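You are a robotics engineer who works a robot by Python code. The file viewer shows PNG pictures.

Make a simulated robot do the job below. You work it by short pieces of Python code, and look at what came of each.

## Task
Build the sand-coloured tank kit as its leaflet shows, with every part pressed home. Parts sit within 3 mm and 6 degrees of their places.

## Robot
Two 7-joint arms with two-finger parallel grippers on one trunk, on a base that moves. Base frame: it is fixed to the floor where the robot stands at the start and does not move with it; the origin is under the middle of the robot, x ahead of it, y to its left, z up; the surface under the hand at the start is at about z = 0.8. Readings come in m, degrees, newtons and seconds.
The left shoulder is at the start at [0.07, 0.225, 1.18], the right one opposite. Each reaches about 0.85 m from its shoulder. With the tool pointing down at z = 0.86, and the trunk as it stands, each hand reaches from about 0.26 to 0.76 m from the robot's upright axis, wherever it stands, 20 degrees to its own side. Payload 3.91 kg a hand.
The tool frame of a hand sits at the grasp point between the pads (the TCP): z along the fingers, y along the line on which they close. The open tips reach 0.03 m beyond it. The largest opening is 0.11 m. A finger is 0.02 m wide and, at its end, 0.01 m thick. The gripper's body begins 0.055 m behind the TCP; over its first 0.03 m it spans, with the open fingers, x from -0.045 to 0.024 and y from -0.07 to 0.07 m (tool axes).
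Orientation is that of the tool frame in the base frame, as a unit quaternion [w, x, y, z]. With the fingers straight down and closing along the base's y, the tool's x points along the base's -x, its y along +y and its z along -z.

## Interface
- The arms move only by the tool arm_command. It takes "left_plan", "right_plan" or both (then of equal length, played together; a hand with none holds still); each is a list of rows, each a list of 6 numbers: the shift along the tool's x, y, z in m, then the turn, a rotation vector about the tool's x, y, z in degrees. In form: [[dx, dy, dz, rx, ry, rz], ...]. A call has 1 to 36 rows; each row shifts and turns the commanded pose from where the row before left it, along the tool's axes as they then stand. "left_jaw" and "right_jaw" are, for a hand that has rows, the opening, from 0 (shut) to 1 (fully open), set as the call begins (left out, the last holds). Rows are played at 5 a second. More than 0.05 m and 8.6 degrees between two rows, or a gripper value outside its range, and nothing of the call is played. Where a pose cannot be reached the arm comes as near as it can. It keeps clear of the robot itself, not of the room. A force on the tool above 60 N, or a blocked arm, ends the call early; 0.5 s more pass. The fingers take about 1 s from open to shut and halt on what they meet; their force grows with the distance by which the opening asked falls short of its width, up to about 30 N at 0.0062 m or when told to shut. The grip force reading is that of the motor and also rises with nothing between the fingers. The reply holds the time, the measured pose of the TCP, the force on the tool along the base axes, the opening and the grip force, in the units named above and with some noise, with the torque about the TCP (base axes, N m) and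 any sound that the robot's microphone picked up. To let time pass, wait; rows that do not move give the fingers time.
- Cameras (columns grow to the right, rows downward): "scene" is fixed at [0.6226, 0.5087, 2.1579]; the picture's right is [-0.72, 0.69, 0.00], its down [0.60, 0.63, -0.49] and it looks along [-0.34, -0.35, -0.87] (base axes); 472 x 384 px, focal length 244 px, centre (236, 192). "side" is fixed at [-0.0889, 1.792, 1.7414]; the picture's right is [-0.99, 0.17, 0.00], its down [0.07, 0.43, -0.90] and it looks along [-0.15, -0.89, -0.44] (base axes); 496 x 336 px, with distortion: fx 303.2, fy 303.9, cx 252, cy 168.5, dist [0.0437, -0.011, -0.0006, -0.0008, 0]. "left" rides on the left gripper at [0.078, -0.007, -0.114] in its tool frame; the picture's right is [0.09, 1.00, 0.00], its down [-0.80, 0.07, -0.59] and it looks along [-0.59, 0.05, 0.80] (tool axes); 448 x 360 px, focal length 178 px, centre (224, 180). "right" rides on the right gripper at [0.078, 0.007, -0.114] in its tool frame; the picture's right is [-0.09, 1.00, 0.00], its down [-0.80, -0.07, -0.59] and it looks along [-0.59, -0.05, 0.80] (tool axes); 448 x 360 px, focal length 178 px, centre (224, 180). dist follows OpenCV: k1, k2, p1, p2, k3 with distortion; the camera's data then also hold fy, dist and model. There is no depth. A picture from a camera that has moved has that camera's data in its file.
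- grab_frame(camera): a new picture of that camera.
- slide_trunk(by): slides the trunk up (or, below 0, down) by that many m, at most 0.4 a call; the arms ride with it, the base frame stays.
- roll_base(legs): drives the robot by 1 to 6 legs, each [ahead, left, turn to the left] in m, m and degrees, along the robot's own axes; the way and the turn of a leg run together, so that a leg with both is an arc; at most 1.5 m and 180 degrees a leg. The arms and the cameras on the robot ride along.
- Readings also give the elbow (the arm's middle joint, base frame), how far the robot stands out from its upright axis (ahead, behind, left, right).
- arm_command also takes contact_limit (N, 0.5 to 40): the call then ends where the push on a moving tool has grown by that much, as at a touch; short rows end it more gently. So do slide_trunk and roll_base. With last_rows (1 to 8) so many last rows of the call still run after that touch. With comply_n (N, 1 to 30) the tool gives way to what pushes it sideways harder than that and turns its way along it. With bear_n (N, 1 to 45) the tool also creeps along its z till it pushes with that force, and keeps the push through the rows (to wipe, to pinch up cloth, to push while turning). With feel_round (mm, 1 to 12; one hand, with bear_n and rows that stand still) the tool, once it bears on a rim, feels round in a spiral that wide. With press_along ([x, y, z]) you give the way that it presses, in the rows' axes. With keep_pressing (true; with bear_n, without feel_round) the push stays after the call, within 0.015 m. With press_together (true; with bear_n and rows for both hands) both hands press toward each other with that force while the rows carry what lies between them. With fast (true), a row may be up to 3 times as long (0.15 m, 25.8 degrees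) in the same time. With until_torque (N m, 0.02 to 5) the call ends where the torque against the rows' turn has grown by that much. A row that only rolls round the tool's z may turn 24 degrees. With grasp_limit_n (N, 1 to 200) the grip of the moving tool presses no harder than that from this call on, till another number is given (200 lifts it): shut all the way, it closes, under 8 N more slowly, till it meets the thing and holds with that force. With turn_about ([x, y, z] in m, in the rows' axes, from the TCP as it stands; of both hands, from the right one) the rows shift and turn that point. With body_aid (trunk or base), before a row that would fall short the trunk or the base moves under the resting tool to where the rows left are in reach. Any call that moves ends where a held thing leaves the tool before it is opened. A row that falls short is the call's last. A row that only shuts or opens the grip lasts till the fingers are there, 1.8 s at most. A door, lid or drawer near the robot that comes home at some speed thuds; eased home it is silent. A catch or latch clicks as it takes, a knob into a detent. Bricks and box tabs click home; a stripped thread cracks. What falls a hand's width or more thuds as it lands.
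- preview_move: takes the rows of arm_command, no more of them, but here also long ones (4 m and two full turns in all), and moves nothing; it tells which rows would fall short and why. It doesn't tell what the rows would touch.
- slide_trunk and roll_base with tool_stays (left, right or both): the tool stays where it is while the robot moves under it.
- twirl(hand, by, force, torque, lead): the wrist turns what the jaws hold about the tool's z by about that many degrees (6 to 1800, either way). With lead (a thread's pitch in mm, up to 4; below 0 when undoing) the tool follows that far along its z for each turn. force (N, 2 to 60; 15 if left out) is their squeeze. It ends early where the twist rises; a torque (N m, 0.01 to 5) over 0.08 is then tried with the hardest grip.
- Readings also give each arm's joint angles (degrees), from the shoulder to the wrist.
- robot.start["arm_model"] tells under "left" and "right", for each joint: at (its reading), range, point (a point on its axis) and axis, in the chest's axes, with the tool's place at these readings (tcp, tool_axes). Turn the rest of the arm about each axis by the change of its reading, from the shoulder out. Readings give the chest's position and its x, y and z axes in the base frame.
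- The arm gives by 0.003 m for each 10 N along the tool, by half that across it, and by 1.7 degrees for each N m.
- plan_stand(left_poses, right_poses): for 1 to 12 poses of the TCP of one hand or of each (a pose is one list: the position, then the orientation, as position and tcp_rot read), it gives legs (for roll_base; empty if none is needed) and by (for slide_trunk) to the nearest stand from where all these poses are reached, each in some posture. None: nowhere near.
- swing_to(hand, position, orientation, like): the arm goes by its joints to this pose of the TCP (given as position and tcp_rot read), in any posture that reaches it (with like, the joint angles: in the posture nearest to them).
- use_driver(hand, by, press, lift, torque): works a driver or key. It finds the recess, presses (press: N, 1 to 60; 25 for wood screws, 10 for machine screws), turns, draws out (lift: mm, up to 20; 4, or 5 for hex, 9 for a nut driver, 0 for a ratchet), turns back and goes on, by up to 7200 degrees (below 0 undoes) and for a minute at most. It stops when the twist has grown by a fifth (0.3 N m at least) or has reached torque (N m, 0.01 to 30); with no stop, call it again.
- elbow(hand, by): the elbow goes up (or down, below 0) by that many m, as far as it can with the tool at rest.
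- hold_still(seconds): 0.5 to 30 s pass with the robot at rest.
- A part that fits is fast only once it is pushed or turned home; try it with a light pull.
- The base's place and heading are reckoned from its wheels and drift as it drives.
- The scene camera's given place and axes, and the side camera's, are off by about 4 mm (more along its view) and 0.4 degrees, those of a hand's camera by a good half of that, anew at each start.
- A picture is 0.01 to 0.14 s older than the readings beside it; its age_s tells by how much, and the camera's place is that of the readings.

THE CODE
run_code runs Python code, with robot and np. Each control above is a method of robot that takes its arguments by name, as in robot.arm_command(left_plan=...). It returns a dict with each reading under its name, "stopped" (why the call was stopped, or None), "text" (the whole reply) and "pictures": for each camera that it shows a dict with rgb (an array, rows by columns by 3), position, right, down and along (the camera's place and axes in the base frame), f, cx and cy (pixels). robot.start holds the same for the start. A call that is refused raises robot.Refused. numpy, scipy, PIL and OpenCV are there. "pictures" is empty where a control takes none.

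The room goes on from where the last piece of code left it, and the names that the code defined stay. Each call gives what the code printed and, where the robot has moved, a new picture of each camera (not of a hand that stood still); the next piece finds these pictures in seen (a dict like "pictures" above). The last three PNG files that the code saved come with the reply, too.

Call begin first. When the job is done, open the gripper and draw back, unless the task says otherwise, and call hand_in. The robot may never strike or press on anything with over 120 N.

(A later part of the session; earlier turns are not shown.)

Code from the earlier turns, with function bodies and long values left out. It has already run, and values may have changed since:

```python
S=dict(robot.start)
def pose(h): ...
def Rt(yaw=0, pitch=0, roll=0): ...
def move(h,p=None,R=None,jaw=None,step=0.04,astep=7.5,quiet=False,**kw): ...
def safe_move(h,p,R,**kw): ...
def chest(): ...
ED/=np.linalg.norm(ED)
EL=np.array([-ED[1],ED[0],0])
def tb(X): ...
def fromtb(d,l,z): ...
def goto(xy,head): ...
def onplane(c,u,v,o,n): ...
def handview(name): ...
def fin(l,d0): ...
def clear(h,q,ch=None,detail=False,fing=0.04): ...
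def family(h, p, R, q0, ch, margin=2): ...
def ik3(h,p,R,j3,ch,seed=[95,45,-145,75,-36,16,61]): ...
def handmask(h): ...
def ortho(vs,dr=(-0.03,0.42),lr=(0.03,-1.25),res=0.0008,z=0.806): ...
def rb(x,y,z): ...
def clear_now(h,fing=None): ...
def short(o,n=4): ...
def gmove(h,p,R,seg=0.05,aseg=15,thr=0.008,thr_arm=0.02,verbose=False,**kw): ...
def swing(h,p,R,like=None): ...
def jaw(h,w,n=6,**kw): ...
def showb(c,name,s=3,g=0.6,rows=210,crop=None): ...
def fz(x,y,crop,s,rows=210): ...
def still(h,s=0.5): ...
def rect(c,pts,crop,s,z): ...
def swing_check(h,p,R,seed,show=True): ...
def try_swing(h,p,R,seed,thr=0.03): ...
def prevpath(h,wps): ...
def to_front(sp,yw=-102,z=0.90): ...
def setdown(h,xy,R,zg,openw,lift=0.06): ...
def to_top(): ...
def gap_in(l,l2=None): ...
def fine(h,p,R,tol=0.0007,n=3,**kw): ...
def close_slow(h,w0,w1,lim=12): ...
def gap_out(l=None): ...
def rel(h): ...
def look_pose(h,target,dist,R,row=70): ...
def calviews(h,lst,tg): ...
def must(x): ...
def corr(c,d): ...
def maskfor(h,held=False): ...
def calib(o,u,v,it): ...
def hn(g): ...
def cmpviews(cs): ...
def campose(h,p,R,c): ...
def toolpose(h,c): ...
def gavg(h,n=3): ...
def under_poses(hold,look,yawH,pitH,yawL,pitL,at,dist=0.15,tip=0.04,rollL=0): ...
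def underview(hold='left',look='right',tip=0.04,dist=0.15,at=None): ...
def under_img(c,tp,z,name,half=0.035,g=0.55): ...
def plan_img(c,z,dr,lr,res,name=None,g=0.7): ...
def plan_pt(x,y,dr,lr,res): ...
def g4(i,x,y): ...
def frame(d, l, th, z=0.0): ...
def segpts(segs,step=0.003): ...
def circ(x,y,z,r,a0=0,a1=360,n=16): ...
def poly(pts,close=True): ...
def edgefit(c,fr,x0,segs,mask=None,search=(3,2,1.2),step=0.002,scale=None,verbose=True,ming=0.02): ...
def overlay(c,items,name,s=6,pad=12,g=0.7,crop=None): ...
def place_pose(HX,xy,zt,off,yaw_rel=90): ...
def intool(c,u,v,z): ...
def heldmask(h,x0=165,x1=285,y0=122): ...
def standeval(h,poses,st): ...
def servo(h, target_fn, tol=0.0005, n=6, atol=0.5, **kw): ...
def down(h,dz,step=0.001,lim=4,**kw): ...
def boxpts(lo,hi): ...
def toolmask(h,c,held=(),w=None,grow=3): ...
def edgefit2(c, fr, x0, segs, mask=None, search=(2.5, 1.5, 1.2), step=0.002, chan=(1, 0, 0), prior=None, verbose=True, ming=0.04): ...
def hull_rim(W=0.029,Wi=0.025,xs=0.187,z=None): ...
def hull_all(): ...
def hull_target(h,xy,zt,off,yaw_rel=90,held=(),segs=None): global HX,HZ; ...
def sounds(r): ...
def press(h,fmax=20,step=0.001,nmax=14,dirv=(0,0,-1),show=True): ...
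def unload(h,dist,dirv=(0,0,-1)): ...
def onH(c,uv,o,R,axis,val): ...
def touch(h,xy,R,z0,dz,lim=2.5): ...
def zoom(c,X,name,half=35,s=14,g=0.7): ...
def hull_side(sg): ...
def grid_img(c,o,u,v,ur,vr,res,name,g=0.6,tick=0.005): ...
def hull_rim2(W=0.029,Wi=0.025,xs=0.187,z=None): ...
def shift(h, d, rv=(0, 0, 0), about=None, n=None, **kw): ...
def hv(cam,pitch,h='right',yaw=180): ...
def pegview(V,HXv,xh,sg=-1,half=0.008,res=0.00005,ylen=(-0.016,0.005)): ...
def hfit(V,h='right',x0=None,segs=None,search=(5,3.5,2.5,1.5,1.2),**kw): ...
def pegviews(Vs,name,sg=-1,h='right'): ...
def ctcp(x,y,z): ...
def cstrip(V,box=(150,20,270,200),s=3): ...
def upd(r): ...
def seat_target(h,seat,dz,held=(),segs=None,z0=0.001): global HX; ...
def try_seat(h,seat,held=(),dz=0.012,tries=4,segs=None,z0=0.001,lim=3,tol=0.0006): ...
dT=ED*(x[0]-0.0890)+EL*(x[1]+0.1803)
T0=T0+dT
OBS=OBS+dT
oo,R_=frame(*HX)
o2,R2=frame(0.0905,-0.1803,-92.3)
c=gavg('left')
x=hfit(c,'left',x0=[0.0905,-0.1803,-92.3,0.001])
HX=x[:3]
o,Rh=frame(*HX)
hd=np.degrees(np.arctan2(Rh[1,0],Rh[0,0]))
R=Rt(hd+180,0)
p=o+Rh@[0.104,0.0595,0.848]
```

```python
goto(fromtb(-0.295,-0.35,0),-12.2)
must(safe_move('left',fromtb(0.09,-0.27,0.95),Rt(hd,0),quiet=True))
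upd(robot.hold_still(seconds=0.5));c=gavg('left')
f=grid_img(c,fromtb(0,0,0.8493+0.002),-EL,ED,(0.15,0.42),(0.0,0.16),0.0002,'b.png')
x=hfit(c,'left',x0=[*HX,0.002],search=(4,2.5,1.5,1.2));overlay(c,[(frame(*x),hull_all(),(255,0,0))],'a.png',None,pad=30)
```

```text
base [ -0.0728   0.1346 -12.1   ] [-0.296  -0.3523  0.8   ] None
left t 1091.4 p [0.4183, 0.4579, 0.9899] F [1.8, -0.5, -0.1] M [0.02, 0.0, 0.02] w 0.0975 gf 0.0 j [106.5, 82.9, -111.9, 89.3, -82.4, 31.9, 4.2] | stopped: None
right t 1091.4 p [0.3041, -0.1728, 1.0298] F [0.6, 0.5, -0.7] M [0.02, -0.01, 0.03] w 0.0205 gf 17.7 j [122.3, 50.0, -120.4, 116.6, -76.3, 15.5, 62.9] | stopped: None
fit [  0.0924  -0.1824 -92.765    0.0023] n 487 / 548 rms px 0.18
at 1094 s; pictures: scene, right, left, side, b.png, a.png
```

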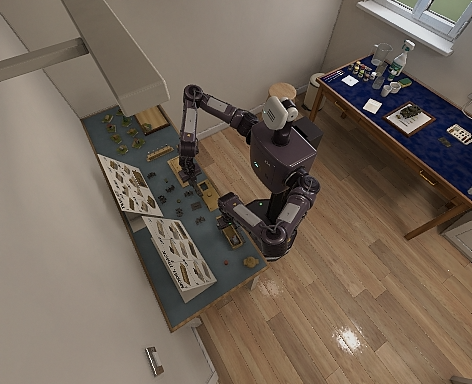

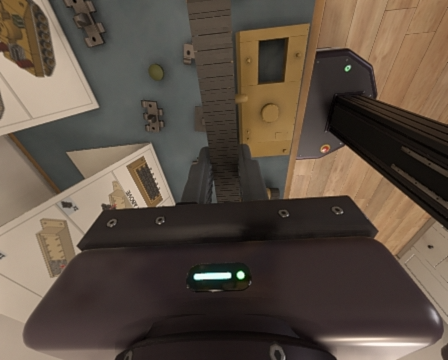

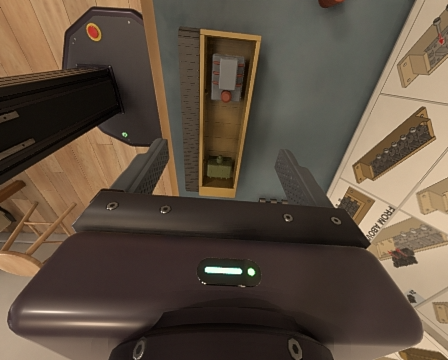

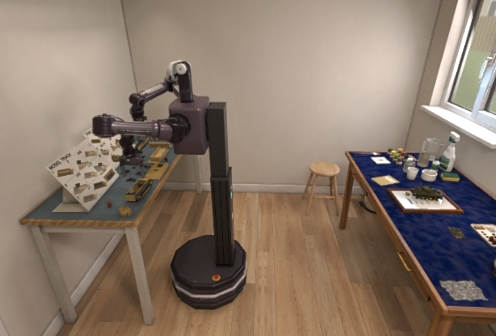

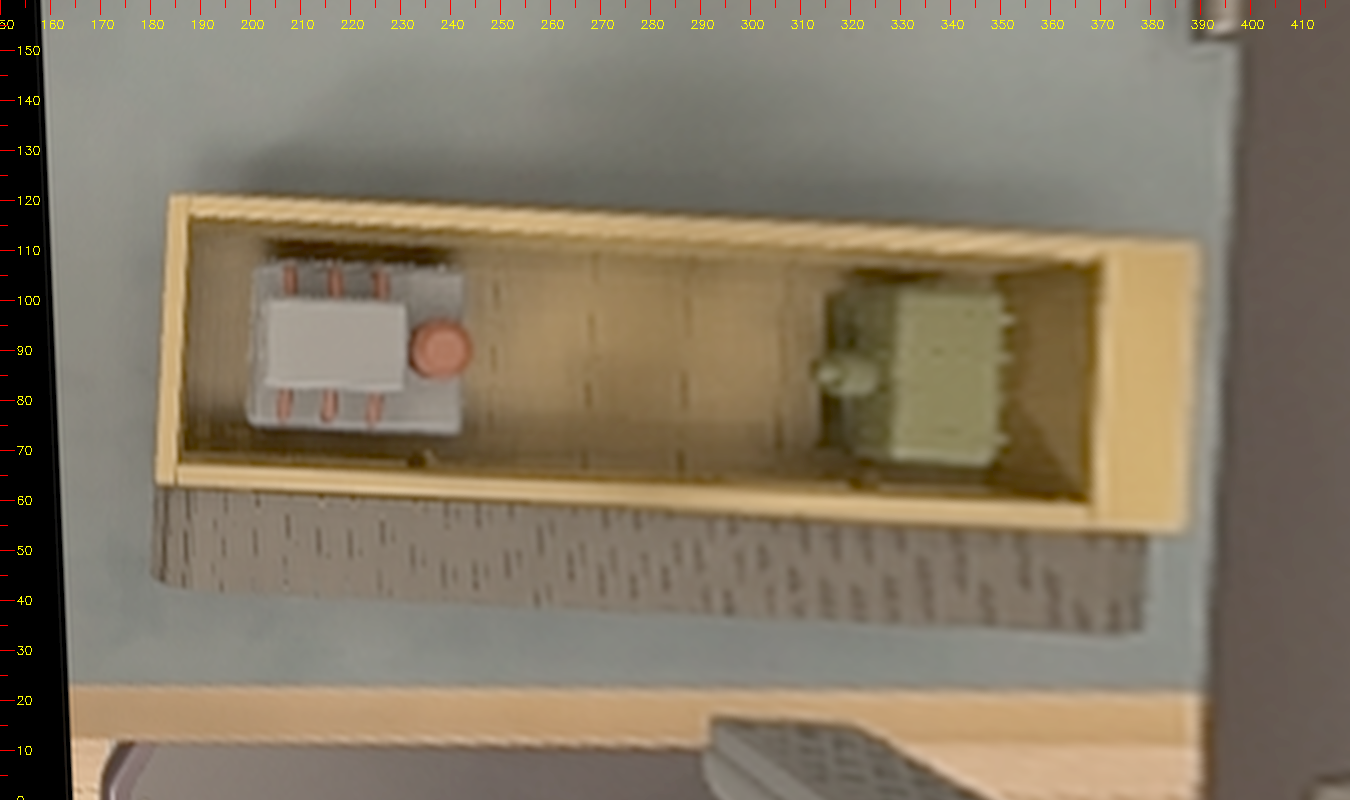

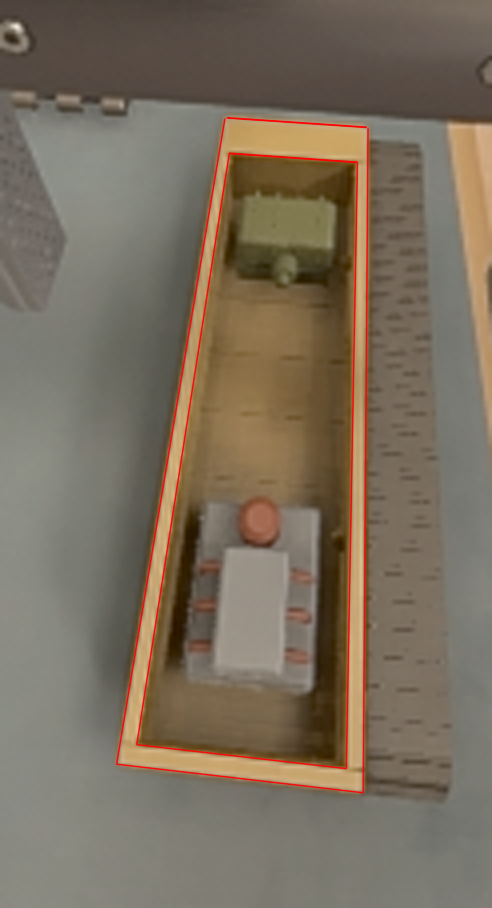

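```python
HX=x[:3];o,Rh=frame(*HX);hd=np.degrees(np.arctan2(Rh[1,0],Rh[0,0]))
print(short(clear_now('left')),tb(S['left_elbow']),S['left_joint angles'])
must(safe_move('left',fromtb(0.10,-0.08,0.99),Rt(hd,30),quiet=True))
print(short(clear_now('left')),tb(S['left_elbow']),S['left_joint angles'])
R=Rt(hd+180,0);p=o+Rh@[0.104,0.0595,0.848];print(tb(p))
must(safe_move('right',p+[0,0,0.15],R,quiet=True,step=0.03))
must(safe_move('right',p+[0,0,0.065],R,quiet=True,step=0.02))
print(short(clear_now('right')),tb(S['right_elbow']),S['right_joint angles'])
upd(robot.hold_still(seconds=0.5));c=gavg('right');showb(c,'a.png')
x=edgefit2(c,frame,[*HX,-0.001],hull_all(),toolmask('right',c,[((-0.11,-0.012,0.005),(0.11,0.012,0.05))],grow=1),search=(4,2.5,1.5,1.2));oo,R_=frame(*x);print(R_.T@(c['tool'][0]-oo),np.degrees(np.arctan2(*(R_.T@c['tool'][1])[[1,0],0])))
overlay(c,[(frame(*x),hull_all(),(255,0,0))],'b.png',None,pad=30)
```

```text
{'h0': 0.173, 'h1': 0.222, 'h2': 0.258, 'h3': 0.266} [ 0.0437 -0.0055  1.3152] [103.8, 27.9, -112.6, 117.5, -70.5, 3.3, 84.9]
{'h0': 0.178, 'h1': 0.224, 'h2': 0.261, 'wrist': 0.27} [-0.1671  0.1673  1.2571] [107.8, 82.1, -113.5, 114.9, -67.1, 25.9, 33.4]
[ 0.1468 -0.2892  0.848 ]
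{'h0': 0.138, 'h1': 0.154, 'h2': 0.186, 'wrist': 0.199} [ 0.0686 -0.5473  1.296 ] [101.0, -2.7, -116.5, 85.2, -63.8, 12.9, 91.1]
fit [  0.0912  -0.1819 -92.6693   0.0009] n 325 / 548 rms px 0.12
[0.1053 0.06   0.912 ] -0.2641786825090178
at 1101 s; pictures: scene, right, left, side, a.png, b.png
```

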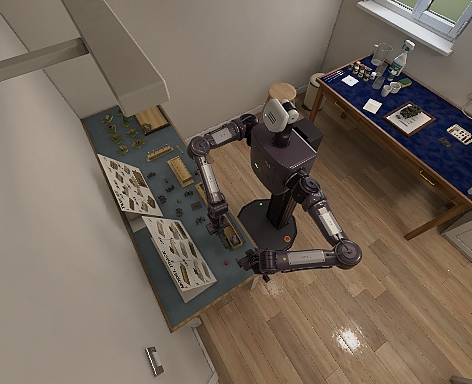

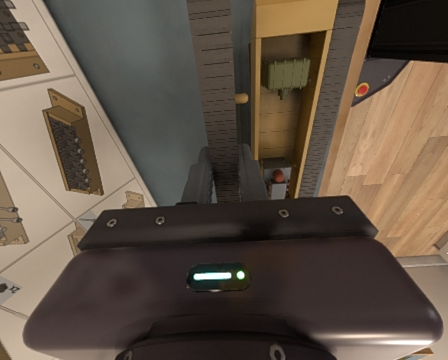

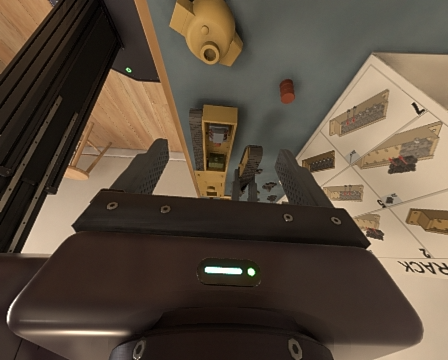

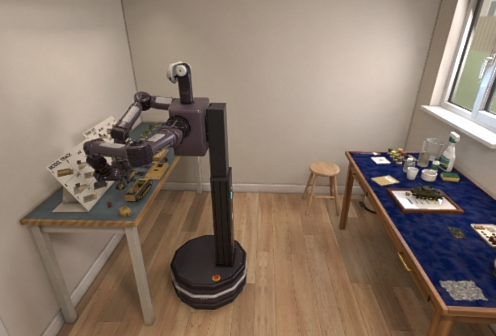

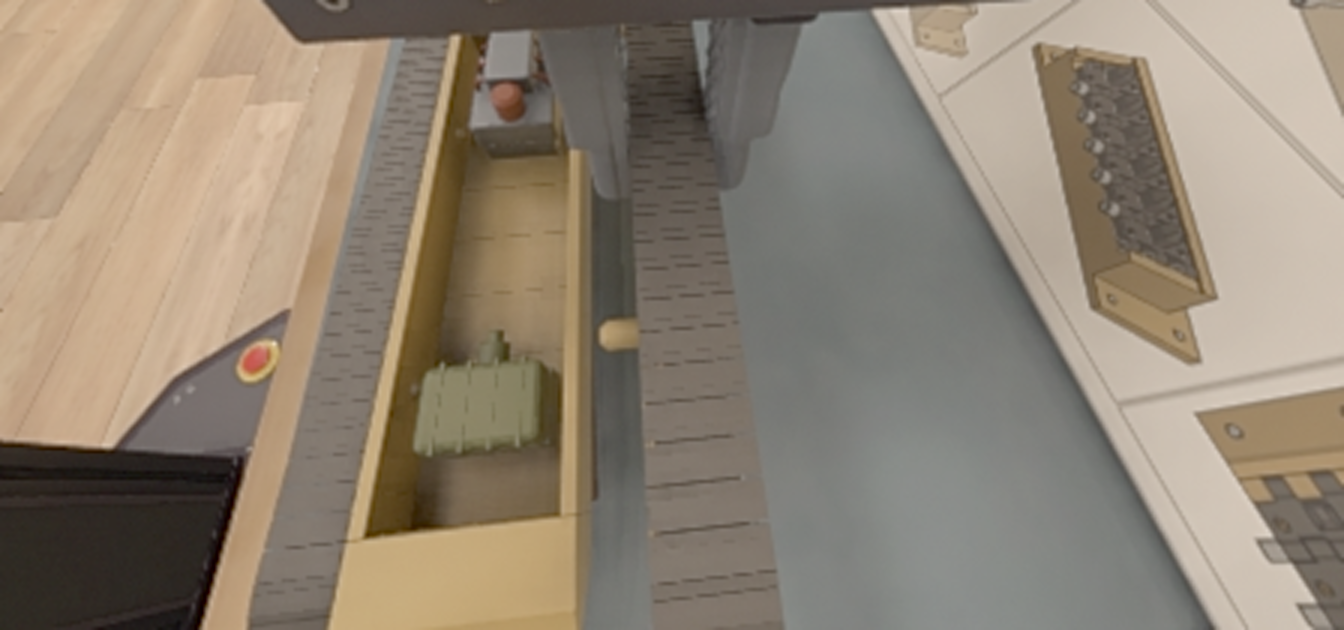

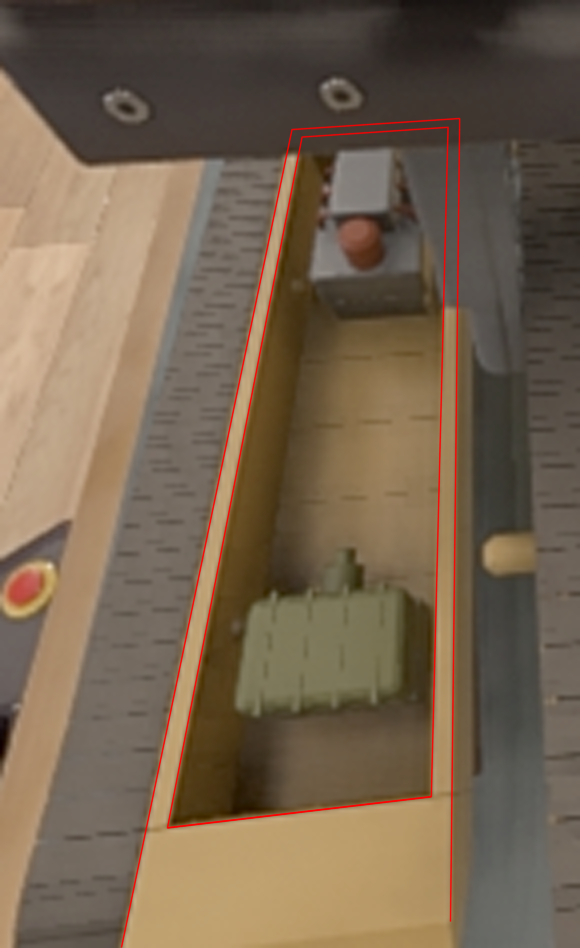

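```python
move('right',p+[0,0,0.012],R,step=0.005,quiet=True,contact_limit=3);fine('right',p+[0,0,0.010],R)
r=down('right',0.015,0.001,2.5)
jaw('right',0.029,5)
move('right',pose('right')[0]+[0,0,0.055],R,step=0.01,quiet=True)
must(safe_move('right',o+Rh@[0.22,0.05,0.95],Rt(hd+180,40),jaw=0.07/0.11,quiet=True))
must(safe_move('left',o+Rh@[0.075,0.065,0.905],Rt(hd,0),quiet=True,jaw=0.06/0.11))
upd(robot.hold_still(seconds=0.5));c=gavg('left');showb(c,'a.png')
x=hfit(c,'left',x0=[*HX,0.002],search=(2.5,1.5,1.2));oo,R_=frame(*x)
f=grid_img(c,oo+[0,0,0.842],R_[:,0],R_[:,1],(-0.02,0.18),(-0.04,0.09),0.00015,'b.png');print(R_.T@(c['position']-oo))
```

```text
at [ 0.146  -0.29    0.8578] err [-1.  -0.6 -0.2] [-0.2  0.1 -0.2]
down -> [ 0.1466 -0.2888  0.8481] F [-0.6, 0.8, -1.2] M [0.04, 0.03, -0.01] w 0.0205 STOP []
right t 1109.6 p [0.3736, 0.105, 0.8484] F [-1.3, 0.6, 0.8] M [-0.01, -0.03, -0.02] w 0.0295 gf 0.2 j [93.8, -5.9, -121.8, 79.5, -58.8, 8.7, 89.6] | stopped: None
   >> right joints allow a turn about the tool's z of: [100.0, -120.0]
fit [  0.0936  -0.1815 -92.6971   0.0002] n 282 / 548 rms px 0.12
[-0.0008  0.061   1.0208]
at 1116 s; pictures: scene, right, left, side, a.png, b.png
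```

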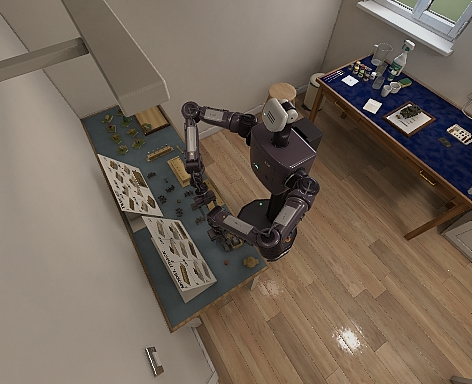

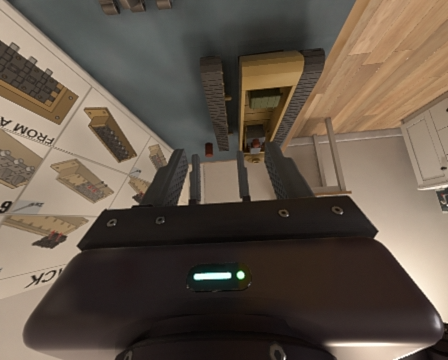

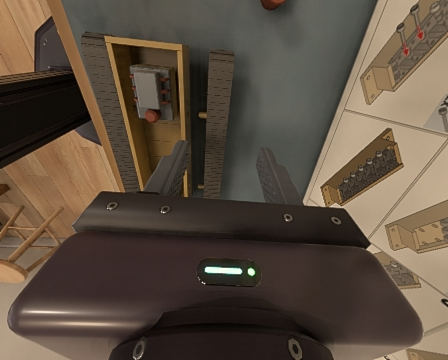

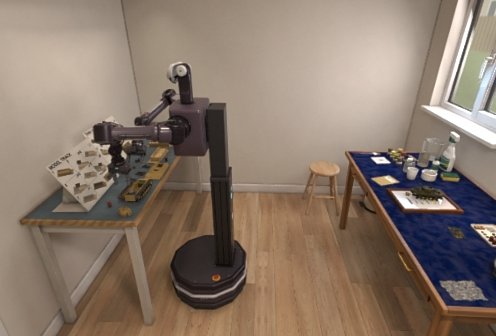

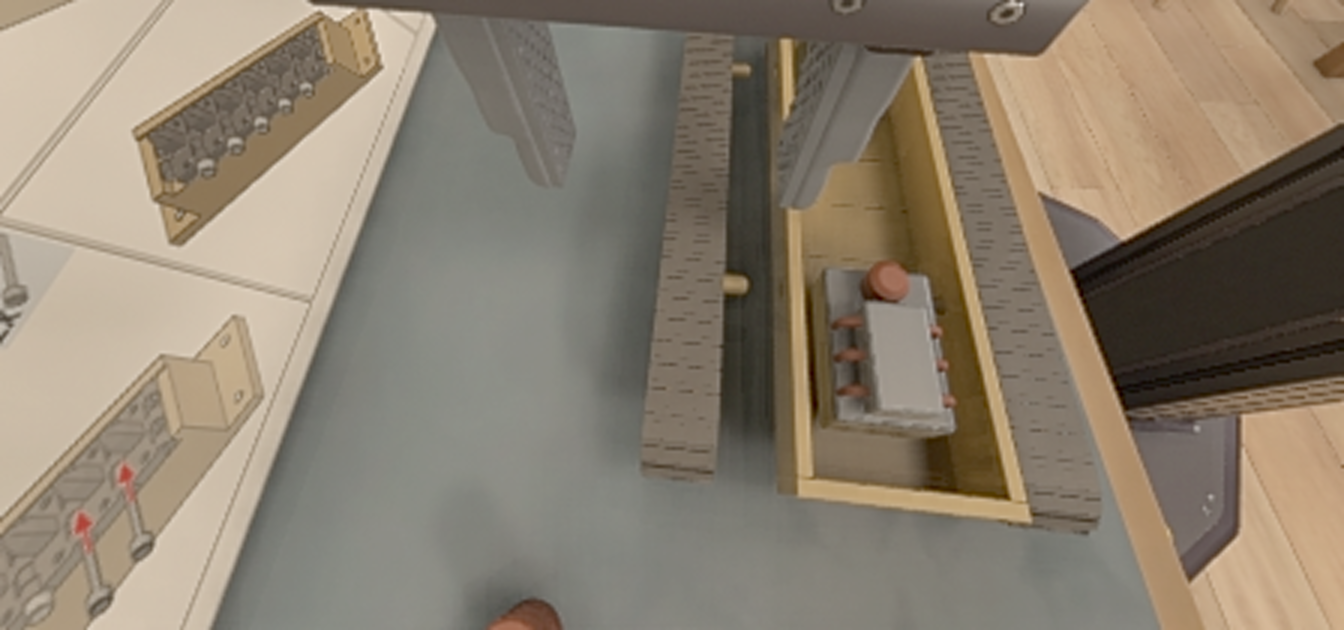

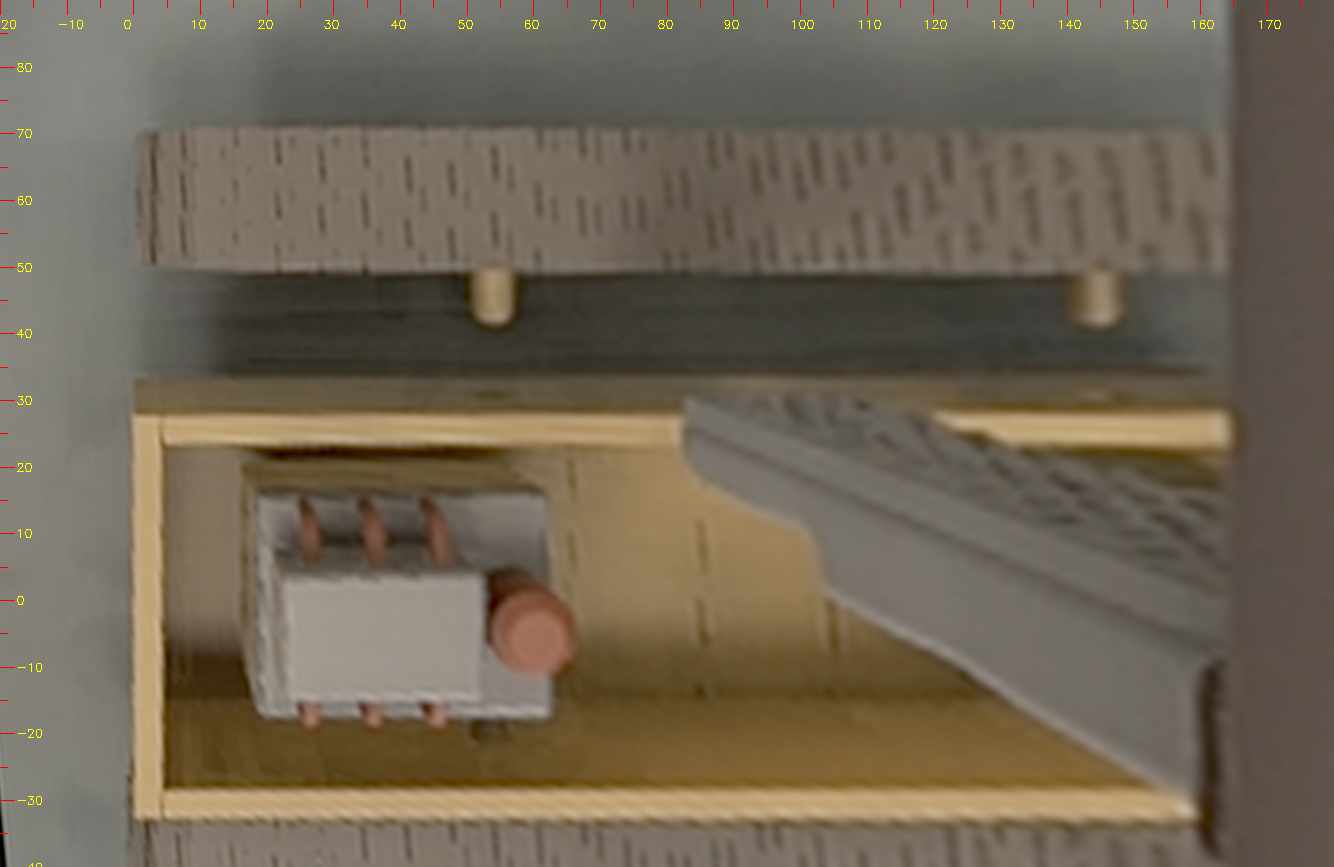

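```python
HX=np.array([0.0926,-0.1818,-92.7]);o,Rh=frame(*HX);hd=np.degrees(np.arctan2(Rh[1,0],Rh[0,0]))
RT=Rt(hd,35);pT=o+Rh@[-0.0099,0.0605,0.8441]
must(safe_move('left',pT-RT[:,2]*0.045+[0,0,0.02],RT,quiet=True,jaw=0.031/0.11))
fine('left',pT-RT[:,2]*0.035,RT)
print(short(clear_now('left')))
c=gavg('left');showb(c,'a.png')
f=grid_img(c,o+[0,0,0.842],Rh[:,0],Rh[:,1],(-0.02,0.08),(0.0,0.1),0.00017,'b.png');print(Rh.T@(c['tool'][0]-o))
```

```text
at [ 0.1551 -0.1548  0.8729] err [ 0.6 -0.3  0.1] [-0.3 -0.  -0.3]
{'h0': 0.099, 'h1': 0.108, 'h2': 0.15, 'wrist': 0.151}
[-0.0293  0.0608  0.8752]
at 1120 s; pictures: scene, left, side, a.png, b.png
```

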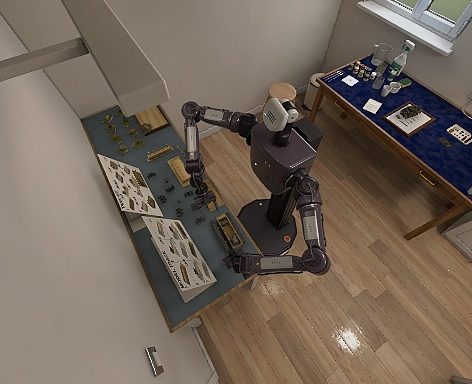

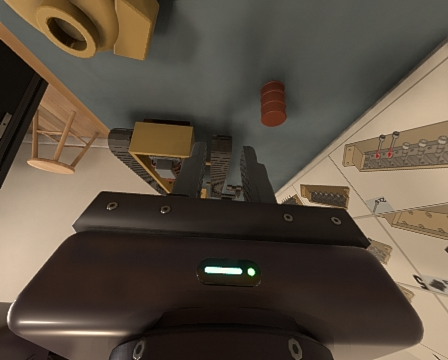

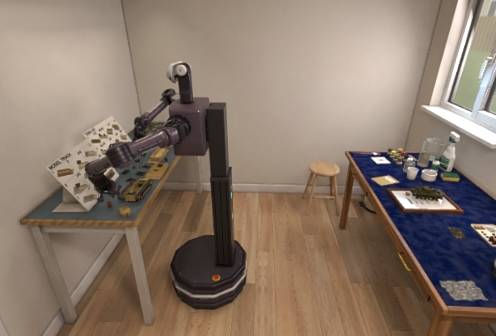

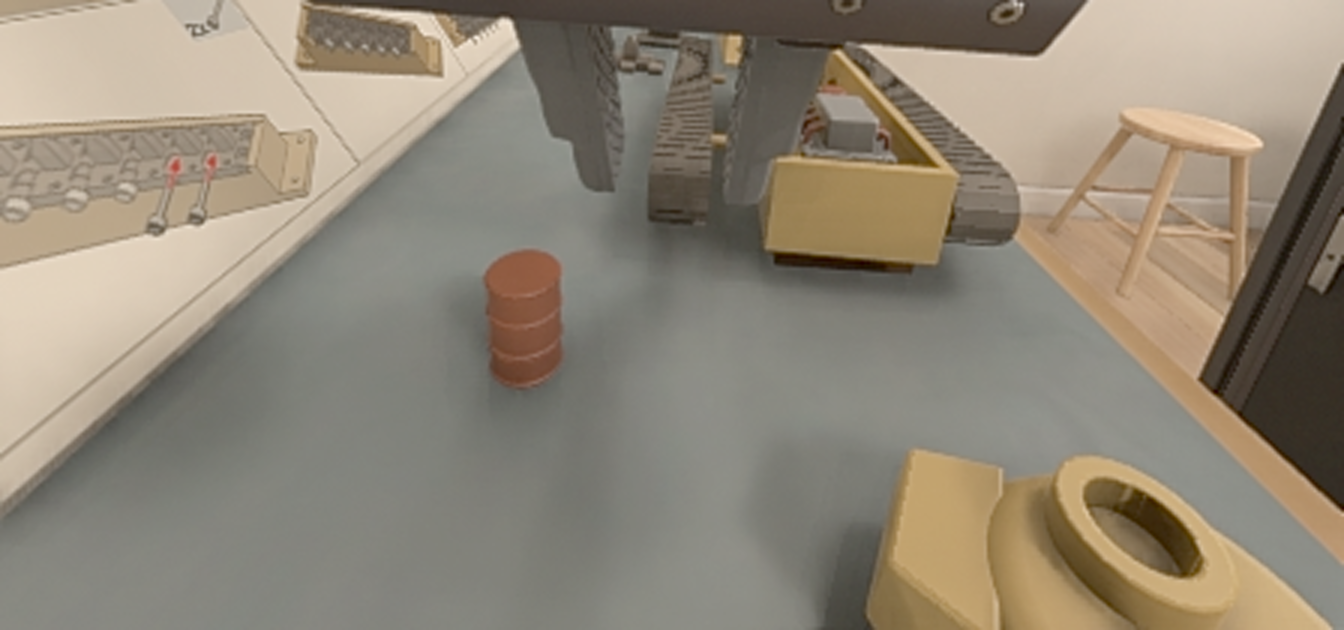

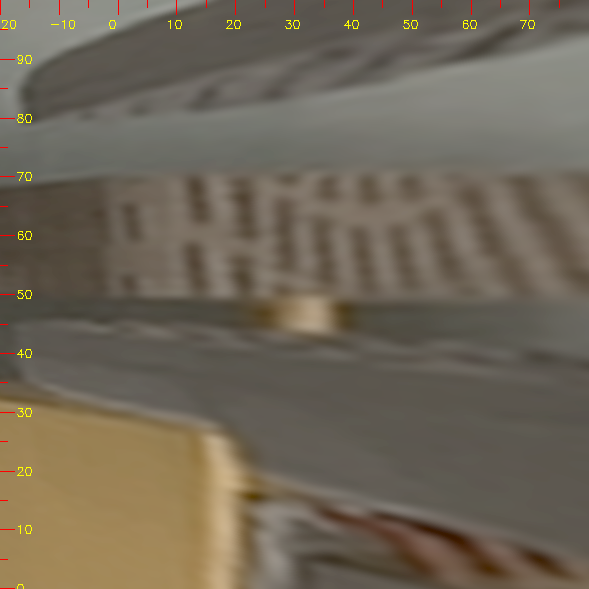

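```python
r=move('left',pT,RT,step=0.003,contact_limit=3,quiet=True);fine('left',pT,RT,contact_limit=3)
r=jaw('left',0,9,grasp_limit_n=200)
still('left',1);pg=pose('left')[0].copy()
shift('left',[0,0,0.0045],step=0.001)
move('left',pg+[0,0,0.0042]+Rh@[-0.002,-0.0085,0],pose('left')[1],step=0.002,contact_limit=3,quiet=True)
still('left',1)
V1=hv((0.205,0.060,0.992),15)
V2=hv((0.30,0.060,0.915),50)
pegviews([V1,V2],'a.png',sg=1);showb(V1,'b.png');showb(V2,'c.png')
```

```text
at [ 0.1545 -0.1761  0.8455] err [ 0.7 -1.6  1.4] [ 0.3  0.3 -0.3]
left t 1127.2 p [0.404, 0.2134, 0.8459] F [0.1, 0.4, 0.0] M [-0.02, 0.0, 0.06] w 0.0197 gf 30.2 j [82.6, 57.3, -114.6, 97.8, -38.9, 20.1, 38.7] | stopped: None
   >> left joints allow a turn about the tool's z of: [220.0, -140.0]
  still left [ 0.154  -0.1759  0.8459] F [-0.3, 0.9, -0.4] M [0.02, -0.03, 0.05] w 0.0197
  still left [ 0.1462 -0.1729  0.852 ] F [-1.2, -0.1, -0.5] M [0.07, 0.02, -0.04] w 0.0197
fit [  0.0918  -0.1768 -92.5307   0.0008] n 327 / 548 rms px 0.14
fit [  0.0915  -0.1844 -92.318    0.0009] n 503 / 548 rms px 0.29
at 1136 s; pictures: scene, right, left, side, a.png, b.png, c.png
```

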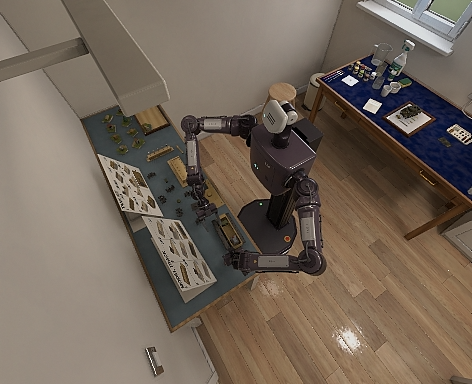

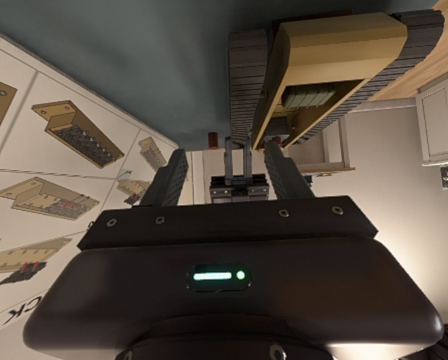

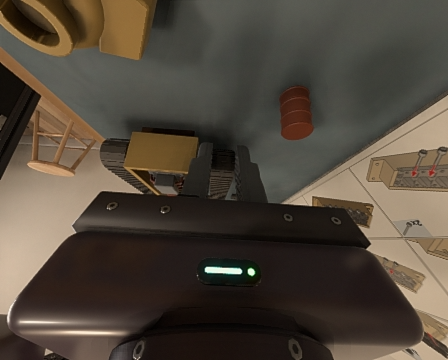

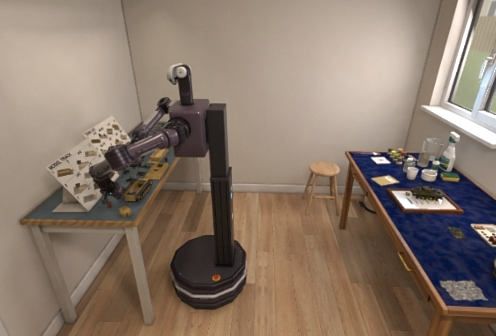

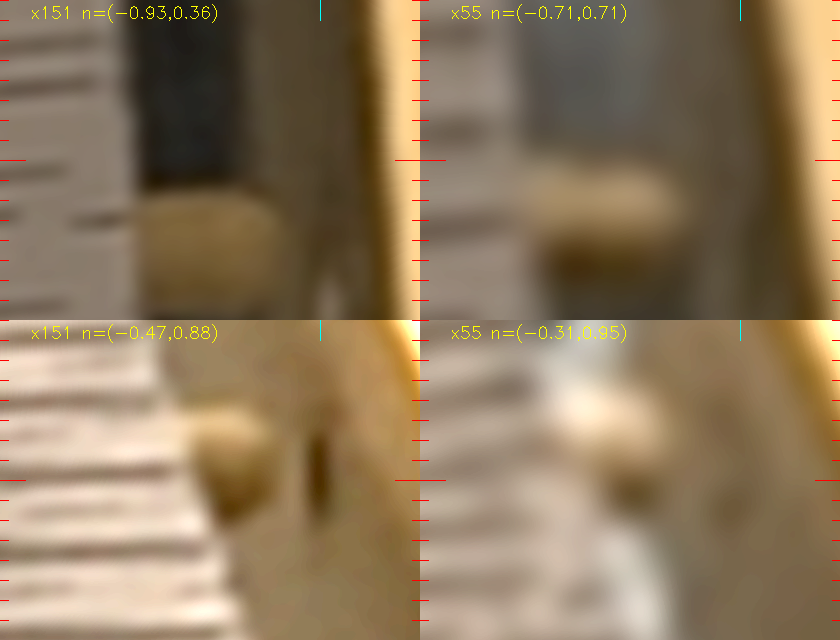

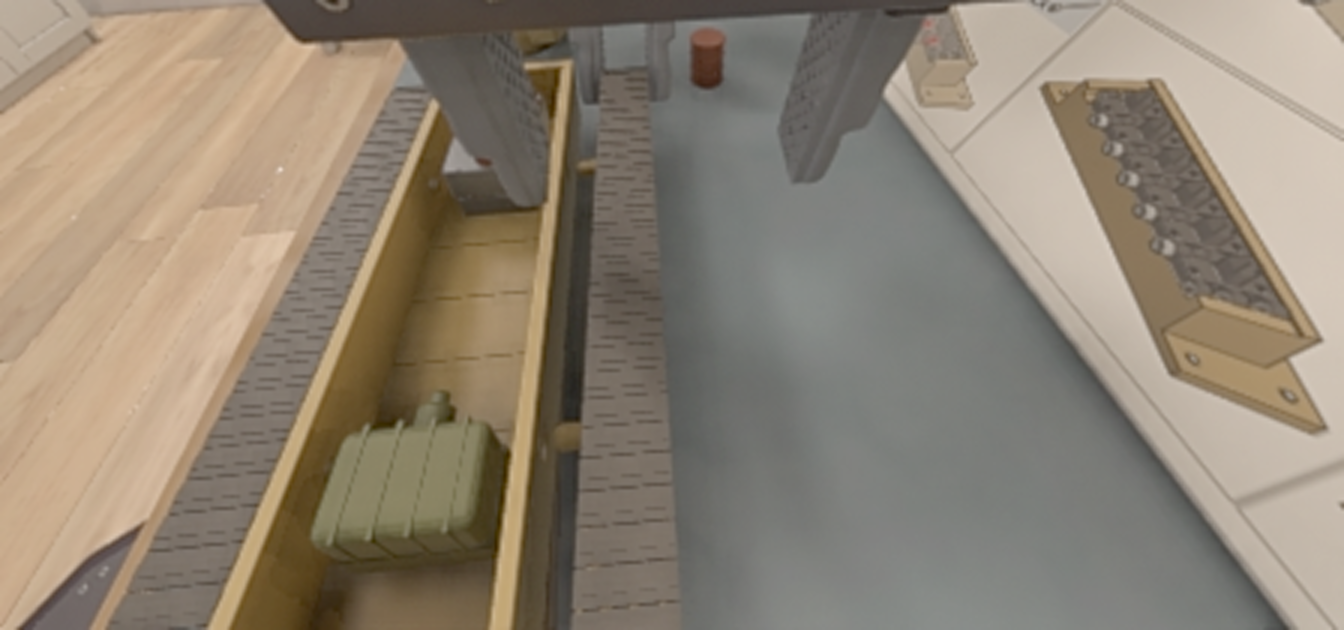

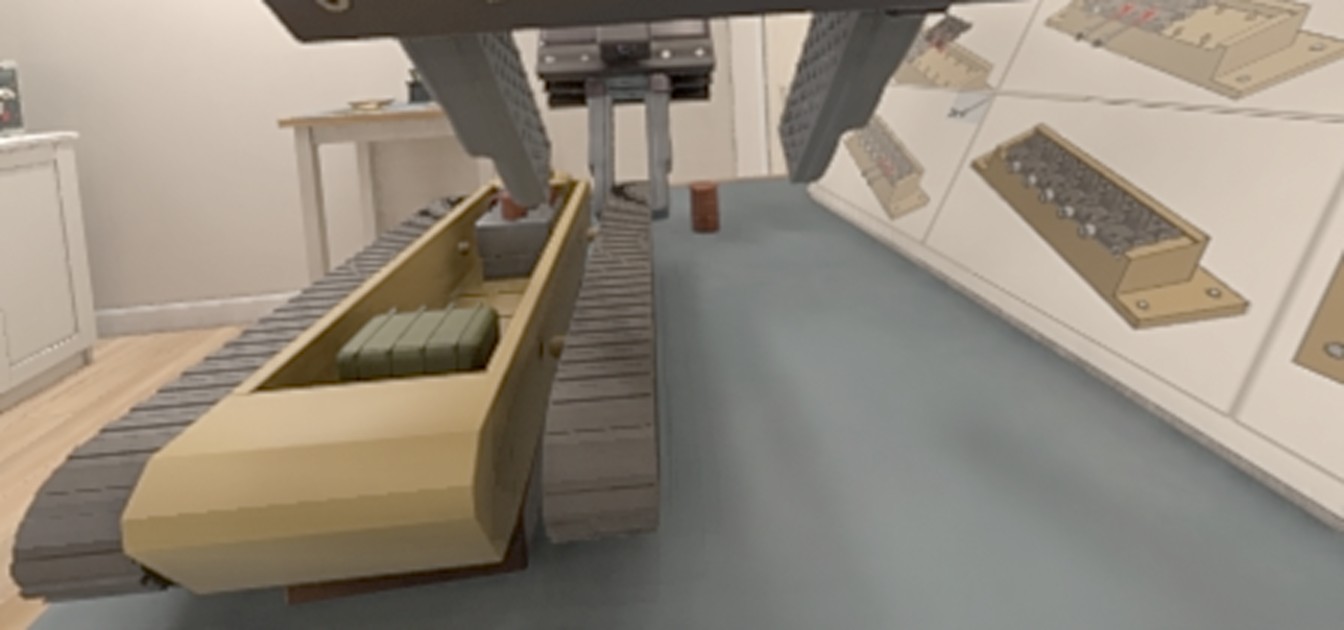

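```python
V1=hv((0.235,0.062,0.992),15)
pegviews([V1,V2],'a.png',sg=1);showb(V1,'b.png');print(S['left_position'],chest()[0])
```

```text
fit [  0.0917  -0.1817 -92.4731   0.0015] n 335 / 548 rms px 0.15
fit [  0.0915  -0.1844 -92.318    0.0009] n 503 / 548 rms px 0.29
[0.396, 0.2172, 0.8515] [-0.0665  0.1347  1.2402]
at 1138 s; pictures: scene, right, side, a.png, b.png
```

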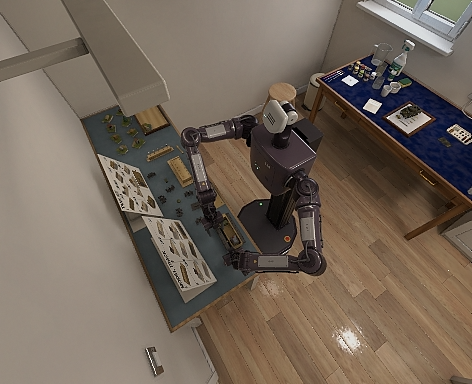

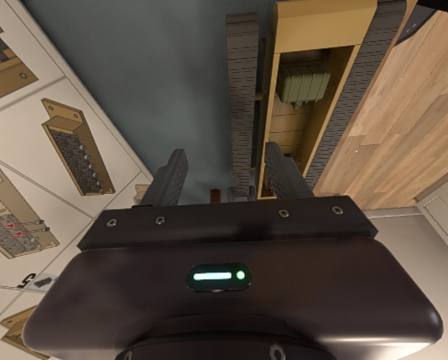

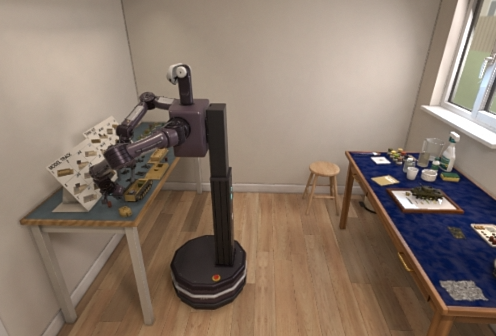

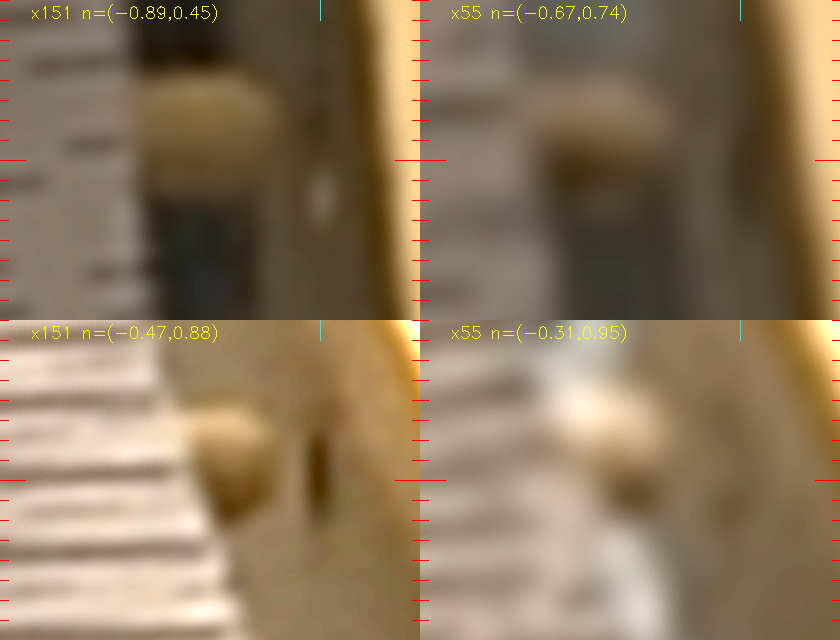

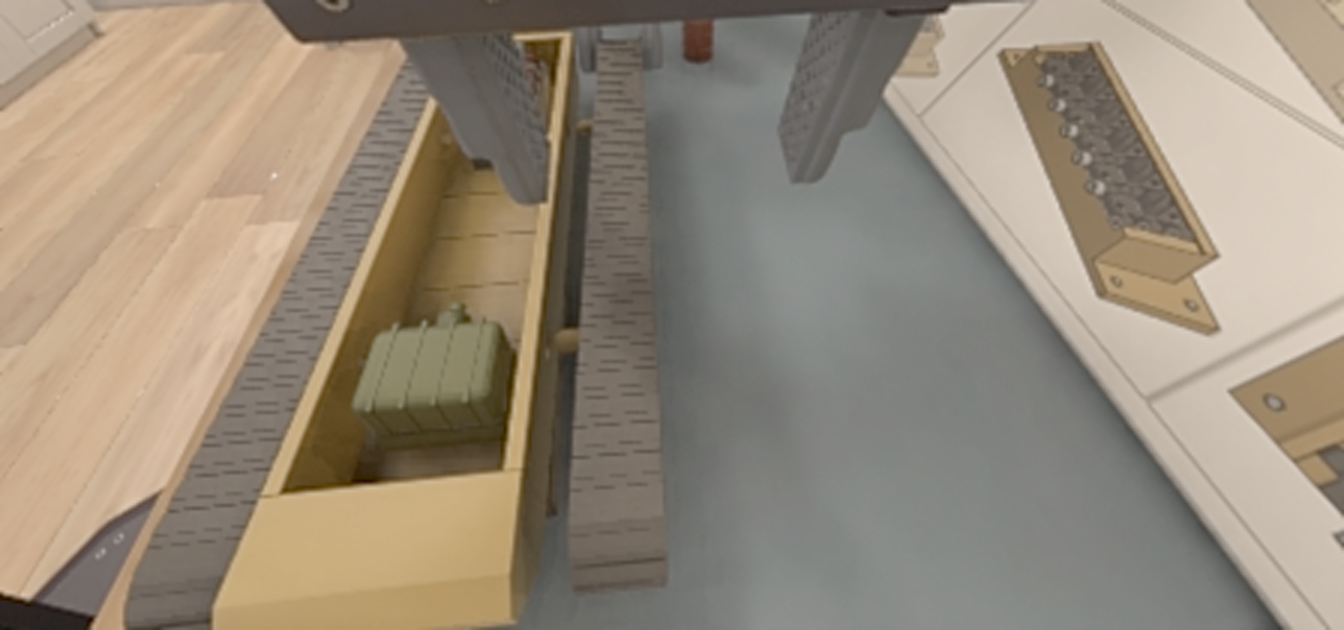

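```python
def fixT(dx,dzn,dzf,dy=0.0):
    # given: present errors in mm
    ang=np.degrees((dzn-dzf)/96.2)
    shift('left',Rh@[-dx/1000,-dy/1000,0]+[0,0,-dzn/1000],-Rh[:,1]*ang,about=o+Rh@[0.055,0.04,0.8336],step=0.001,astep=0.3)
    upd(robot.hold_still(seconds=0.5))
fixT(-1.3,1.05,0.2)
V1=gavg('right',4);V2=hv((0.30,0.052,0.915),50)
pegviews([V1,V2],'a.png',sg=1);print(S['left_position'],chest()[0])
```

```text
fit [  0.0917  -0.1817 -92.4619   0.0014] n 337 / 548 rms px 0.16
fit [  0.091   -0.1839 -92.3405   0.0002] n 496 / 548 rms px 0.29
[0.3951, 0.2166, 0.8478] [-0.0679  0.1346  1.2506]
at 1141 s; pictures: scene, right, side, a.png
```

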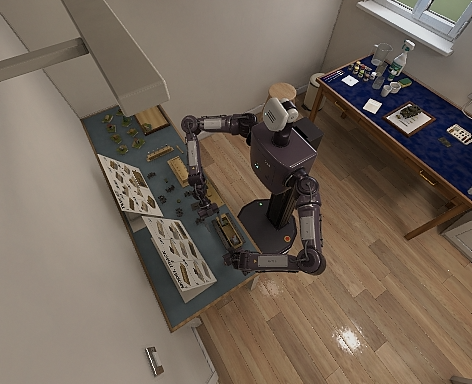

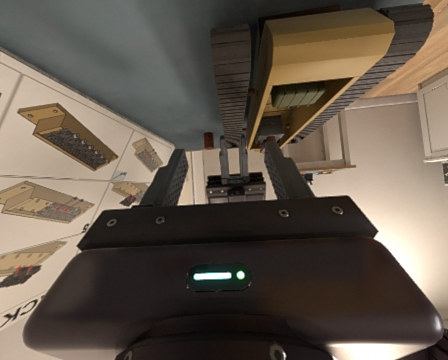

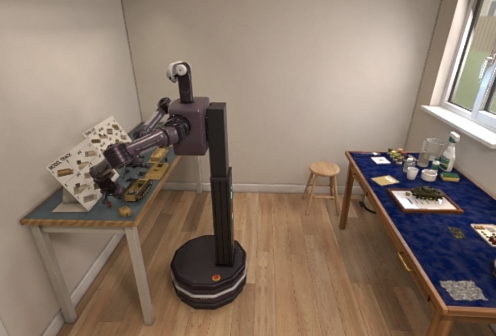

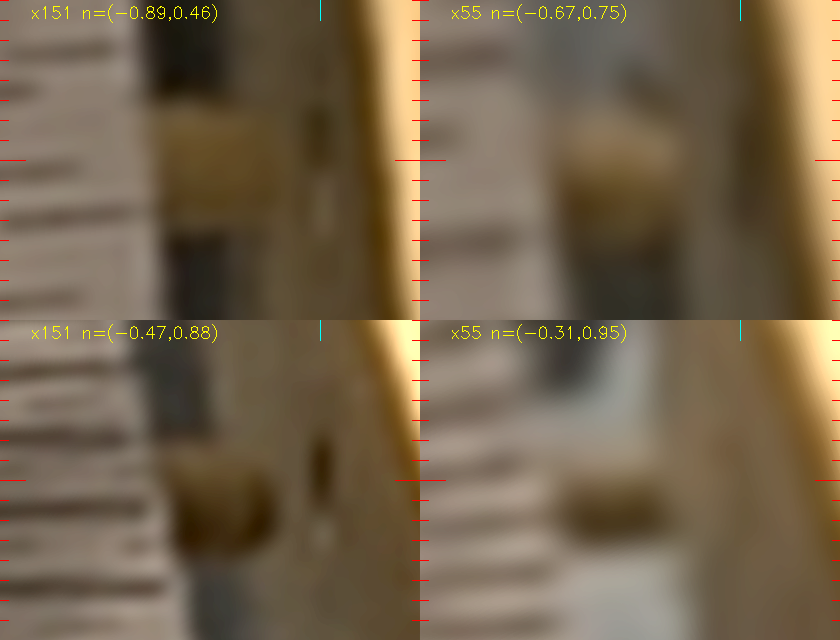

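```python
upd(robot.slide_trunk(by=0.0007));upd(robot.hold_still(seconds=0.7))
V2=gavg('right',4);V1=hv((0.235,0.055,0.992),15)
pegviews([V1,V2],'a.png',sg=1);print(S['left_position'],chest()[0])
```

```text
fit [  0.0915  -0.1828 -92.5782   0.0005] n 390 / 548 rms px 0.24
fit [  0.0887  -0.1848 -92.22    -0.    ] n 495 / 548 rms px 0.29
[0.3961, 0.2168, 0.8508] [-0.0668  0.134   1.2438]
at 1145 s; pictures: scene, right, side, a.png
```

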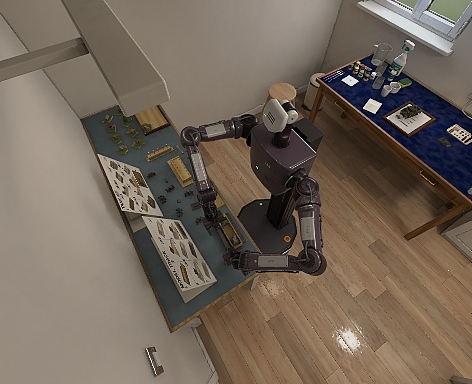

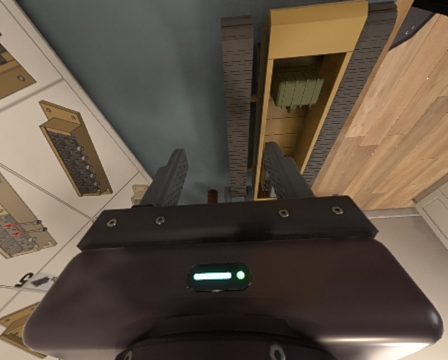

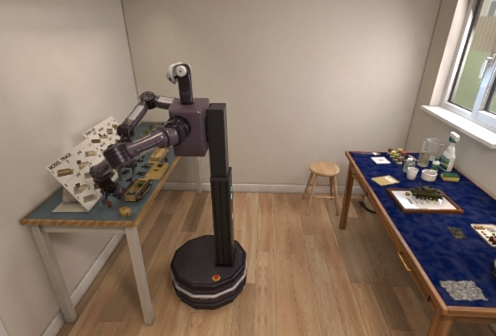

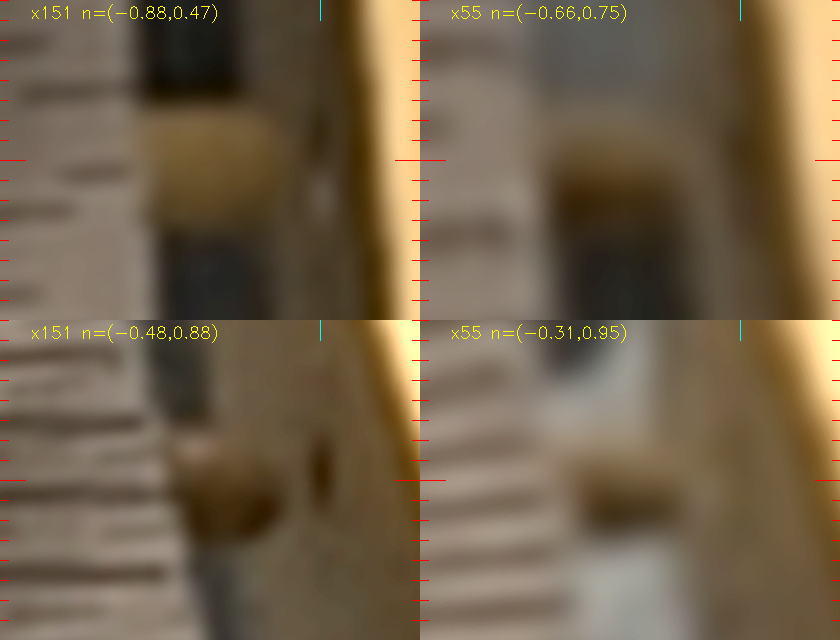

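```python
xr=V1['hx'];oR,RR=frame(*xr[:3]);HX=xr[:3].copy()
RC=Rt(np.degrees(np.arctan2(RR[1,0],RR[0,0]))+180+1.5,18)
must(safe_move('right',ctcp(0.105,0.0472,0.825)-RC[:,2]*0.035,RC,jaw=0.056/0.11,quiet=True,step=0.01))
upd(robot.hold_still(seconds=0.5));V=gavg('right',4);x=hfit(V);oo,R_=frame(*x);p1,R1=V['tool']
tip=R_.T@(p1+R1[:,2]*0.03-oo);print('tip in hull',tip)
r=move('right',ctcp(0.105,0.0472+(0.0472-tip[1])*0.7,0.8255),RC,quiet=True,step=0.004,contact_limit=3)
upd(robot.hold_still(seconds=0.5));V=gavg('right',4);x=hfit(V);oo,R_=frame(*x);p1,R1=V['tool']
print('tip in hull',R_.T@(p1+R1[:,2]*0.03-oo), S['left_position'])
pegviews([V],'b.png',sg=1);showb(V,'a.png')
```

```text
fit [  0.0926  -0.1822 -92.5602   0.0008] n 325 / 548 rms px 0.16
tip in hull [0.114  0.0465 0.8568]
fit [  0.0913  -0.1724 -92.4505   0.0015] n 227 / 548 rms px 0.17
tip in hull [0.1127 0.047  0.824 ] [0.3961, 0.2169, 0.8508]
fit [  0.0913  -0.1724 -92.4505   0.0015] n 227 / 548 rms px 0.17
at 1149 s; pictures: scene, right, side, b.png, a.png
```

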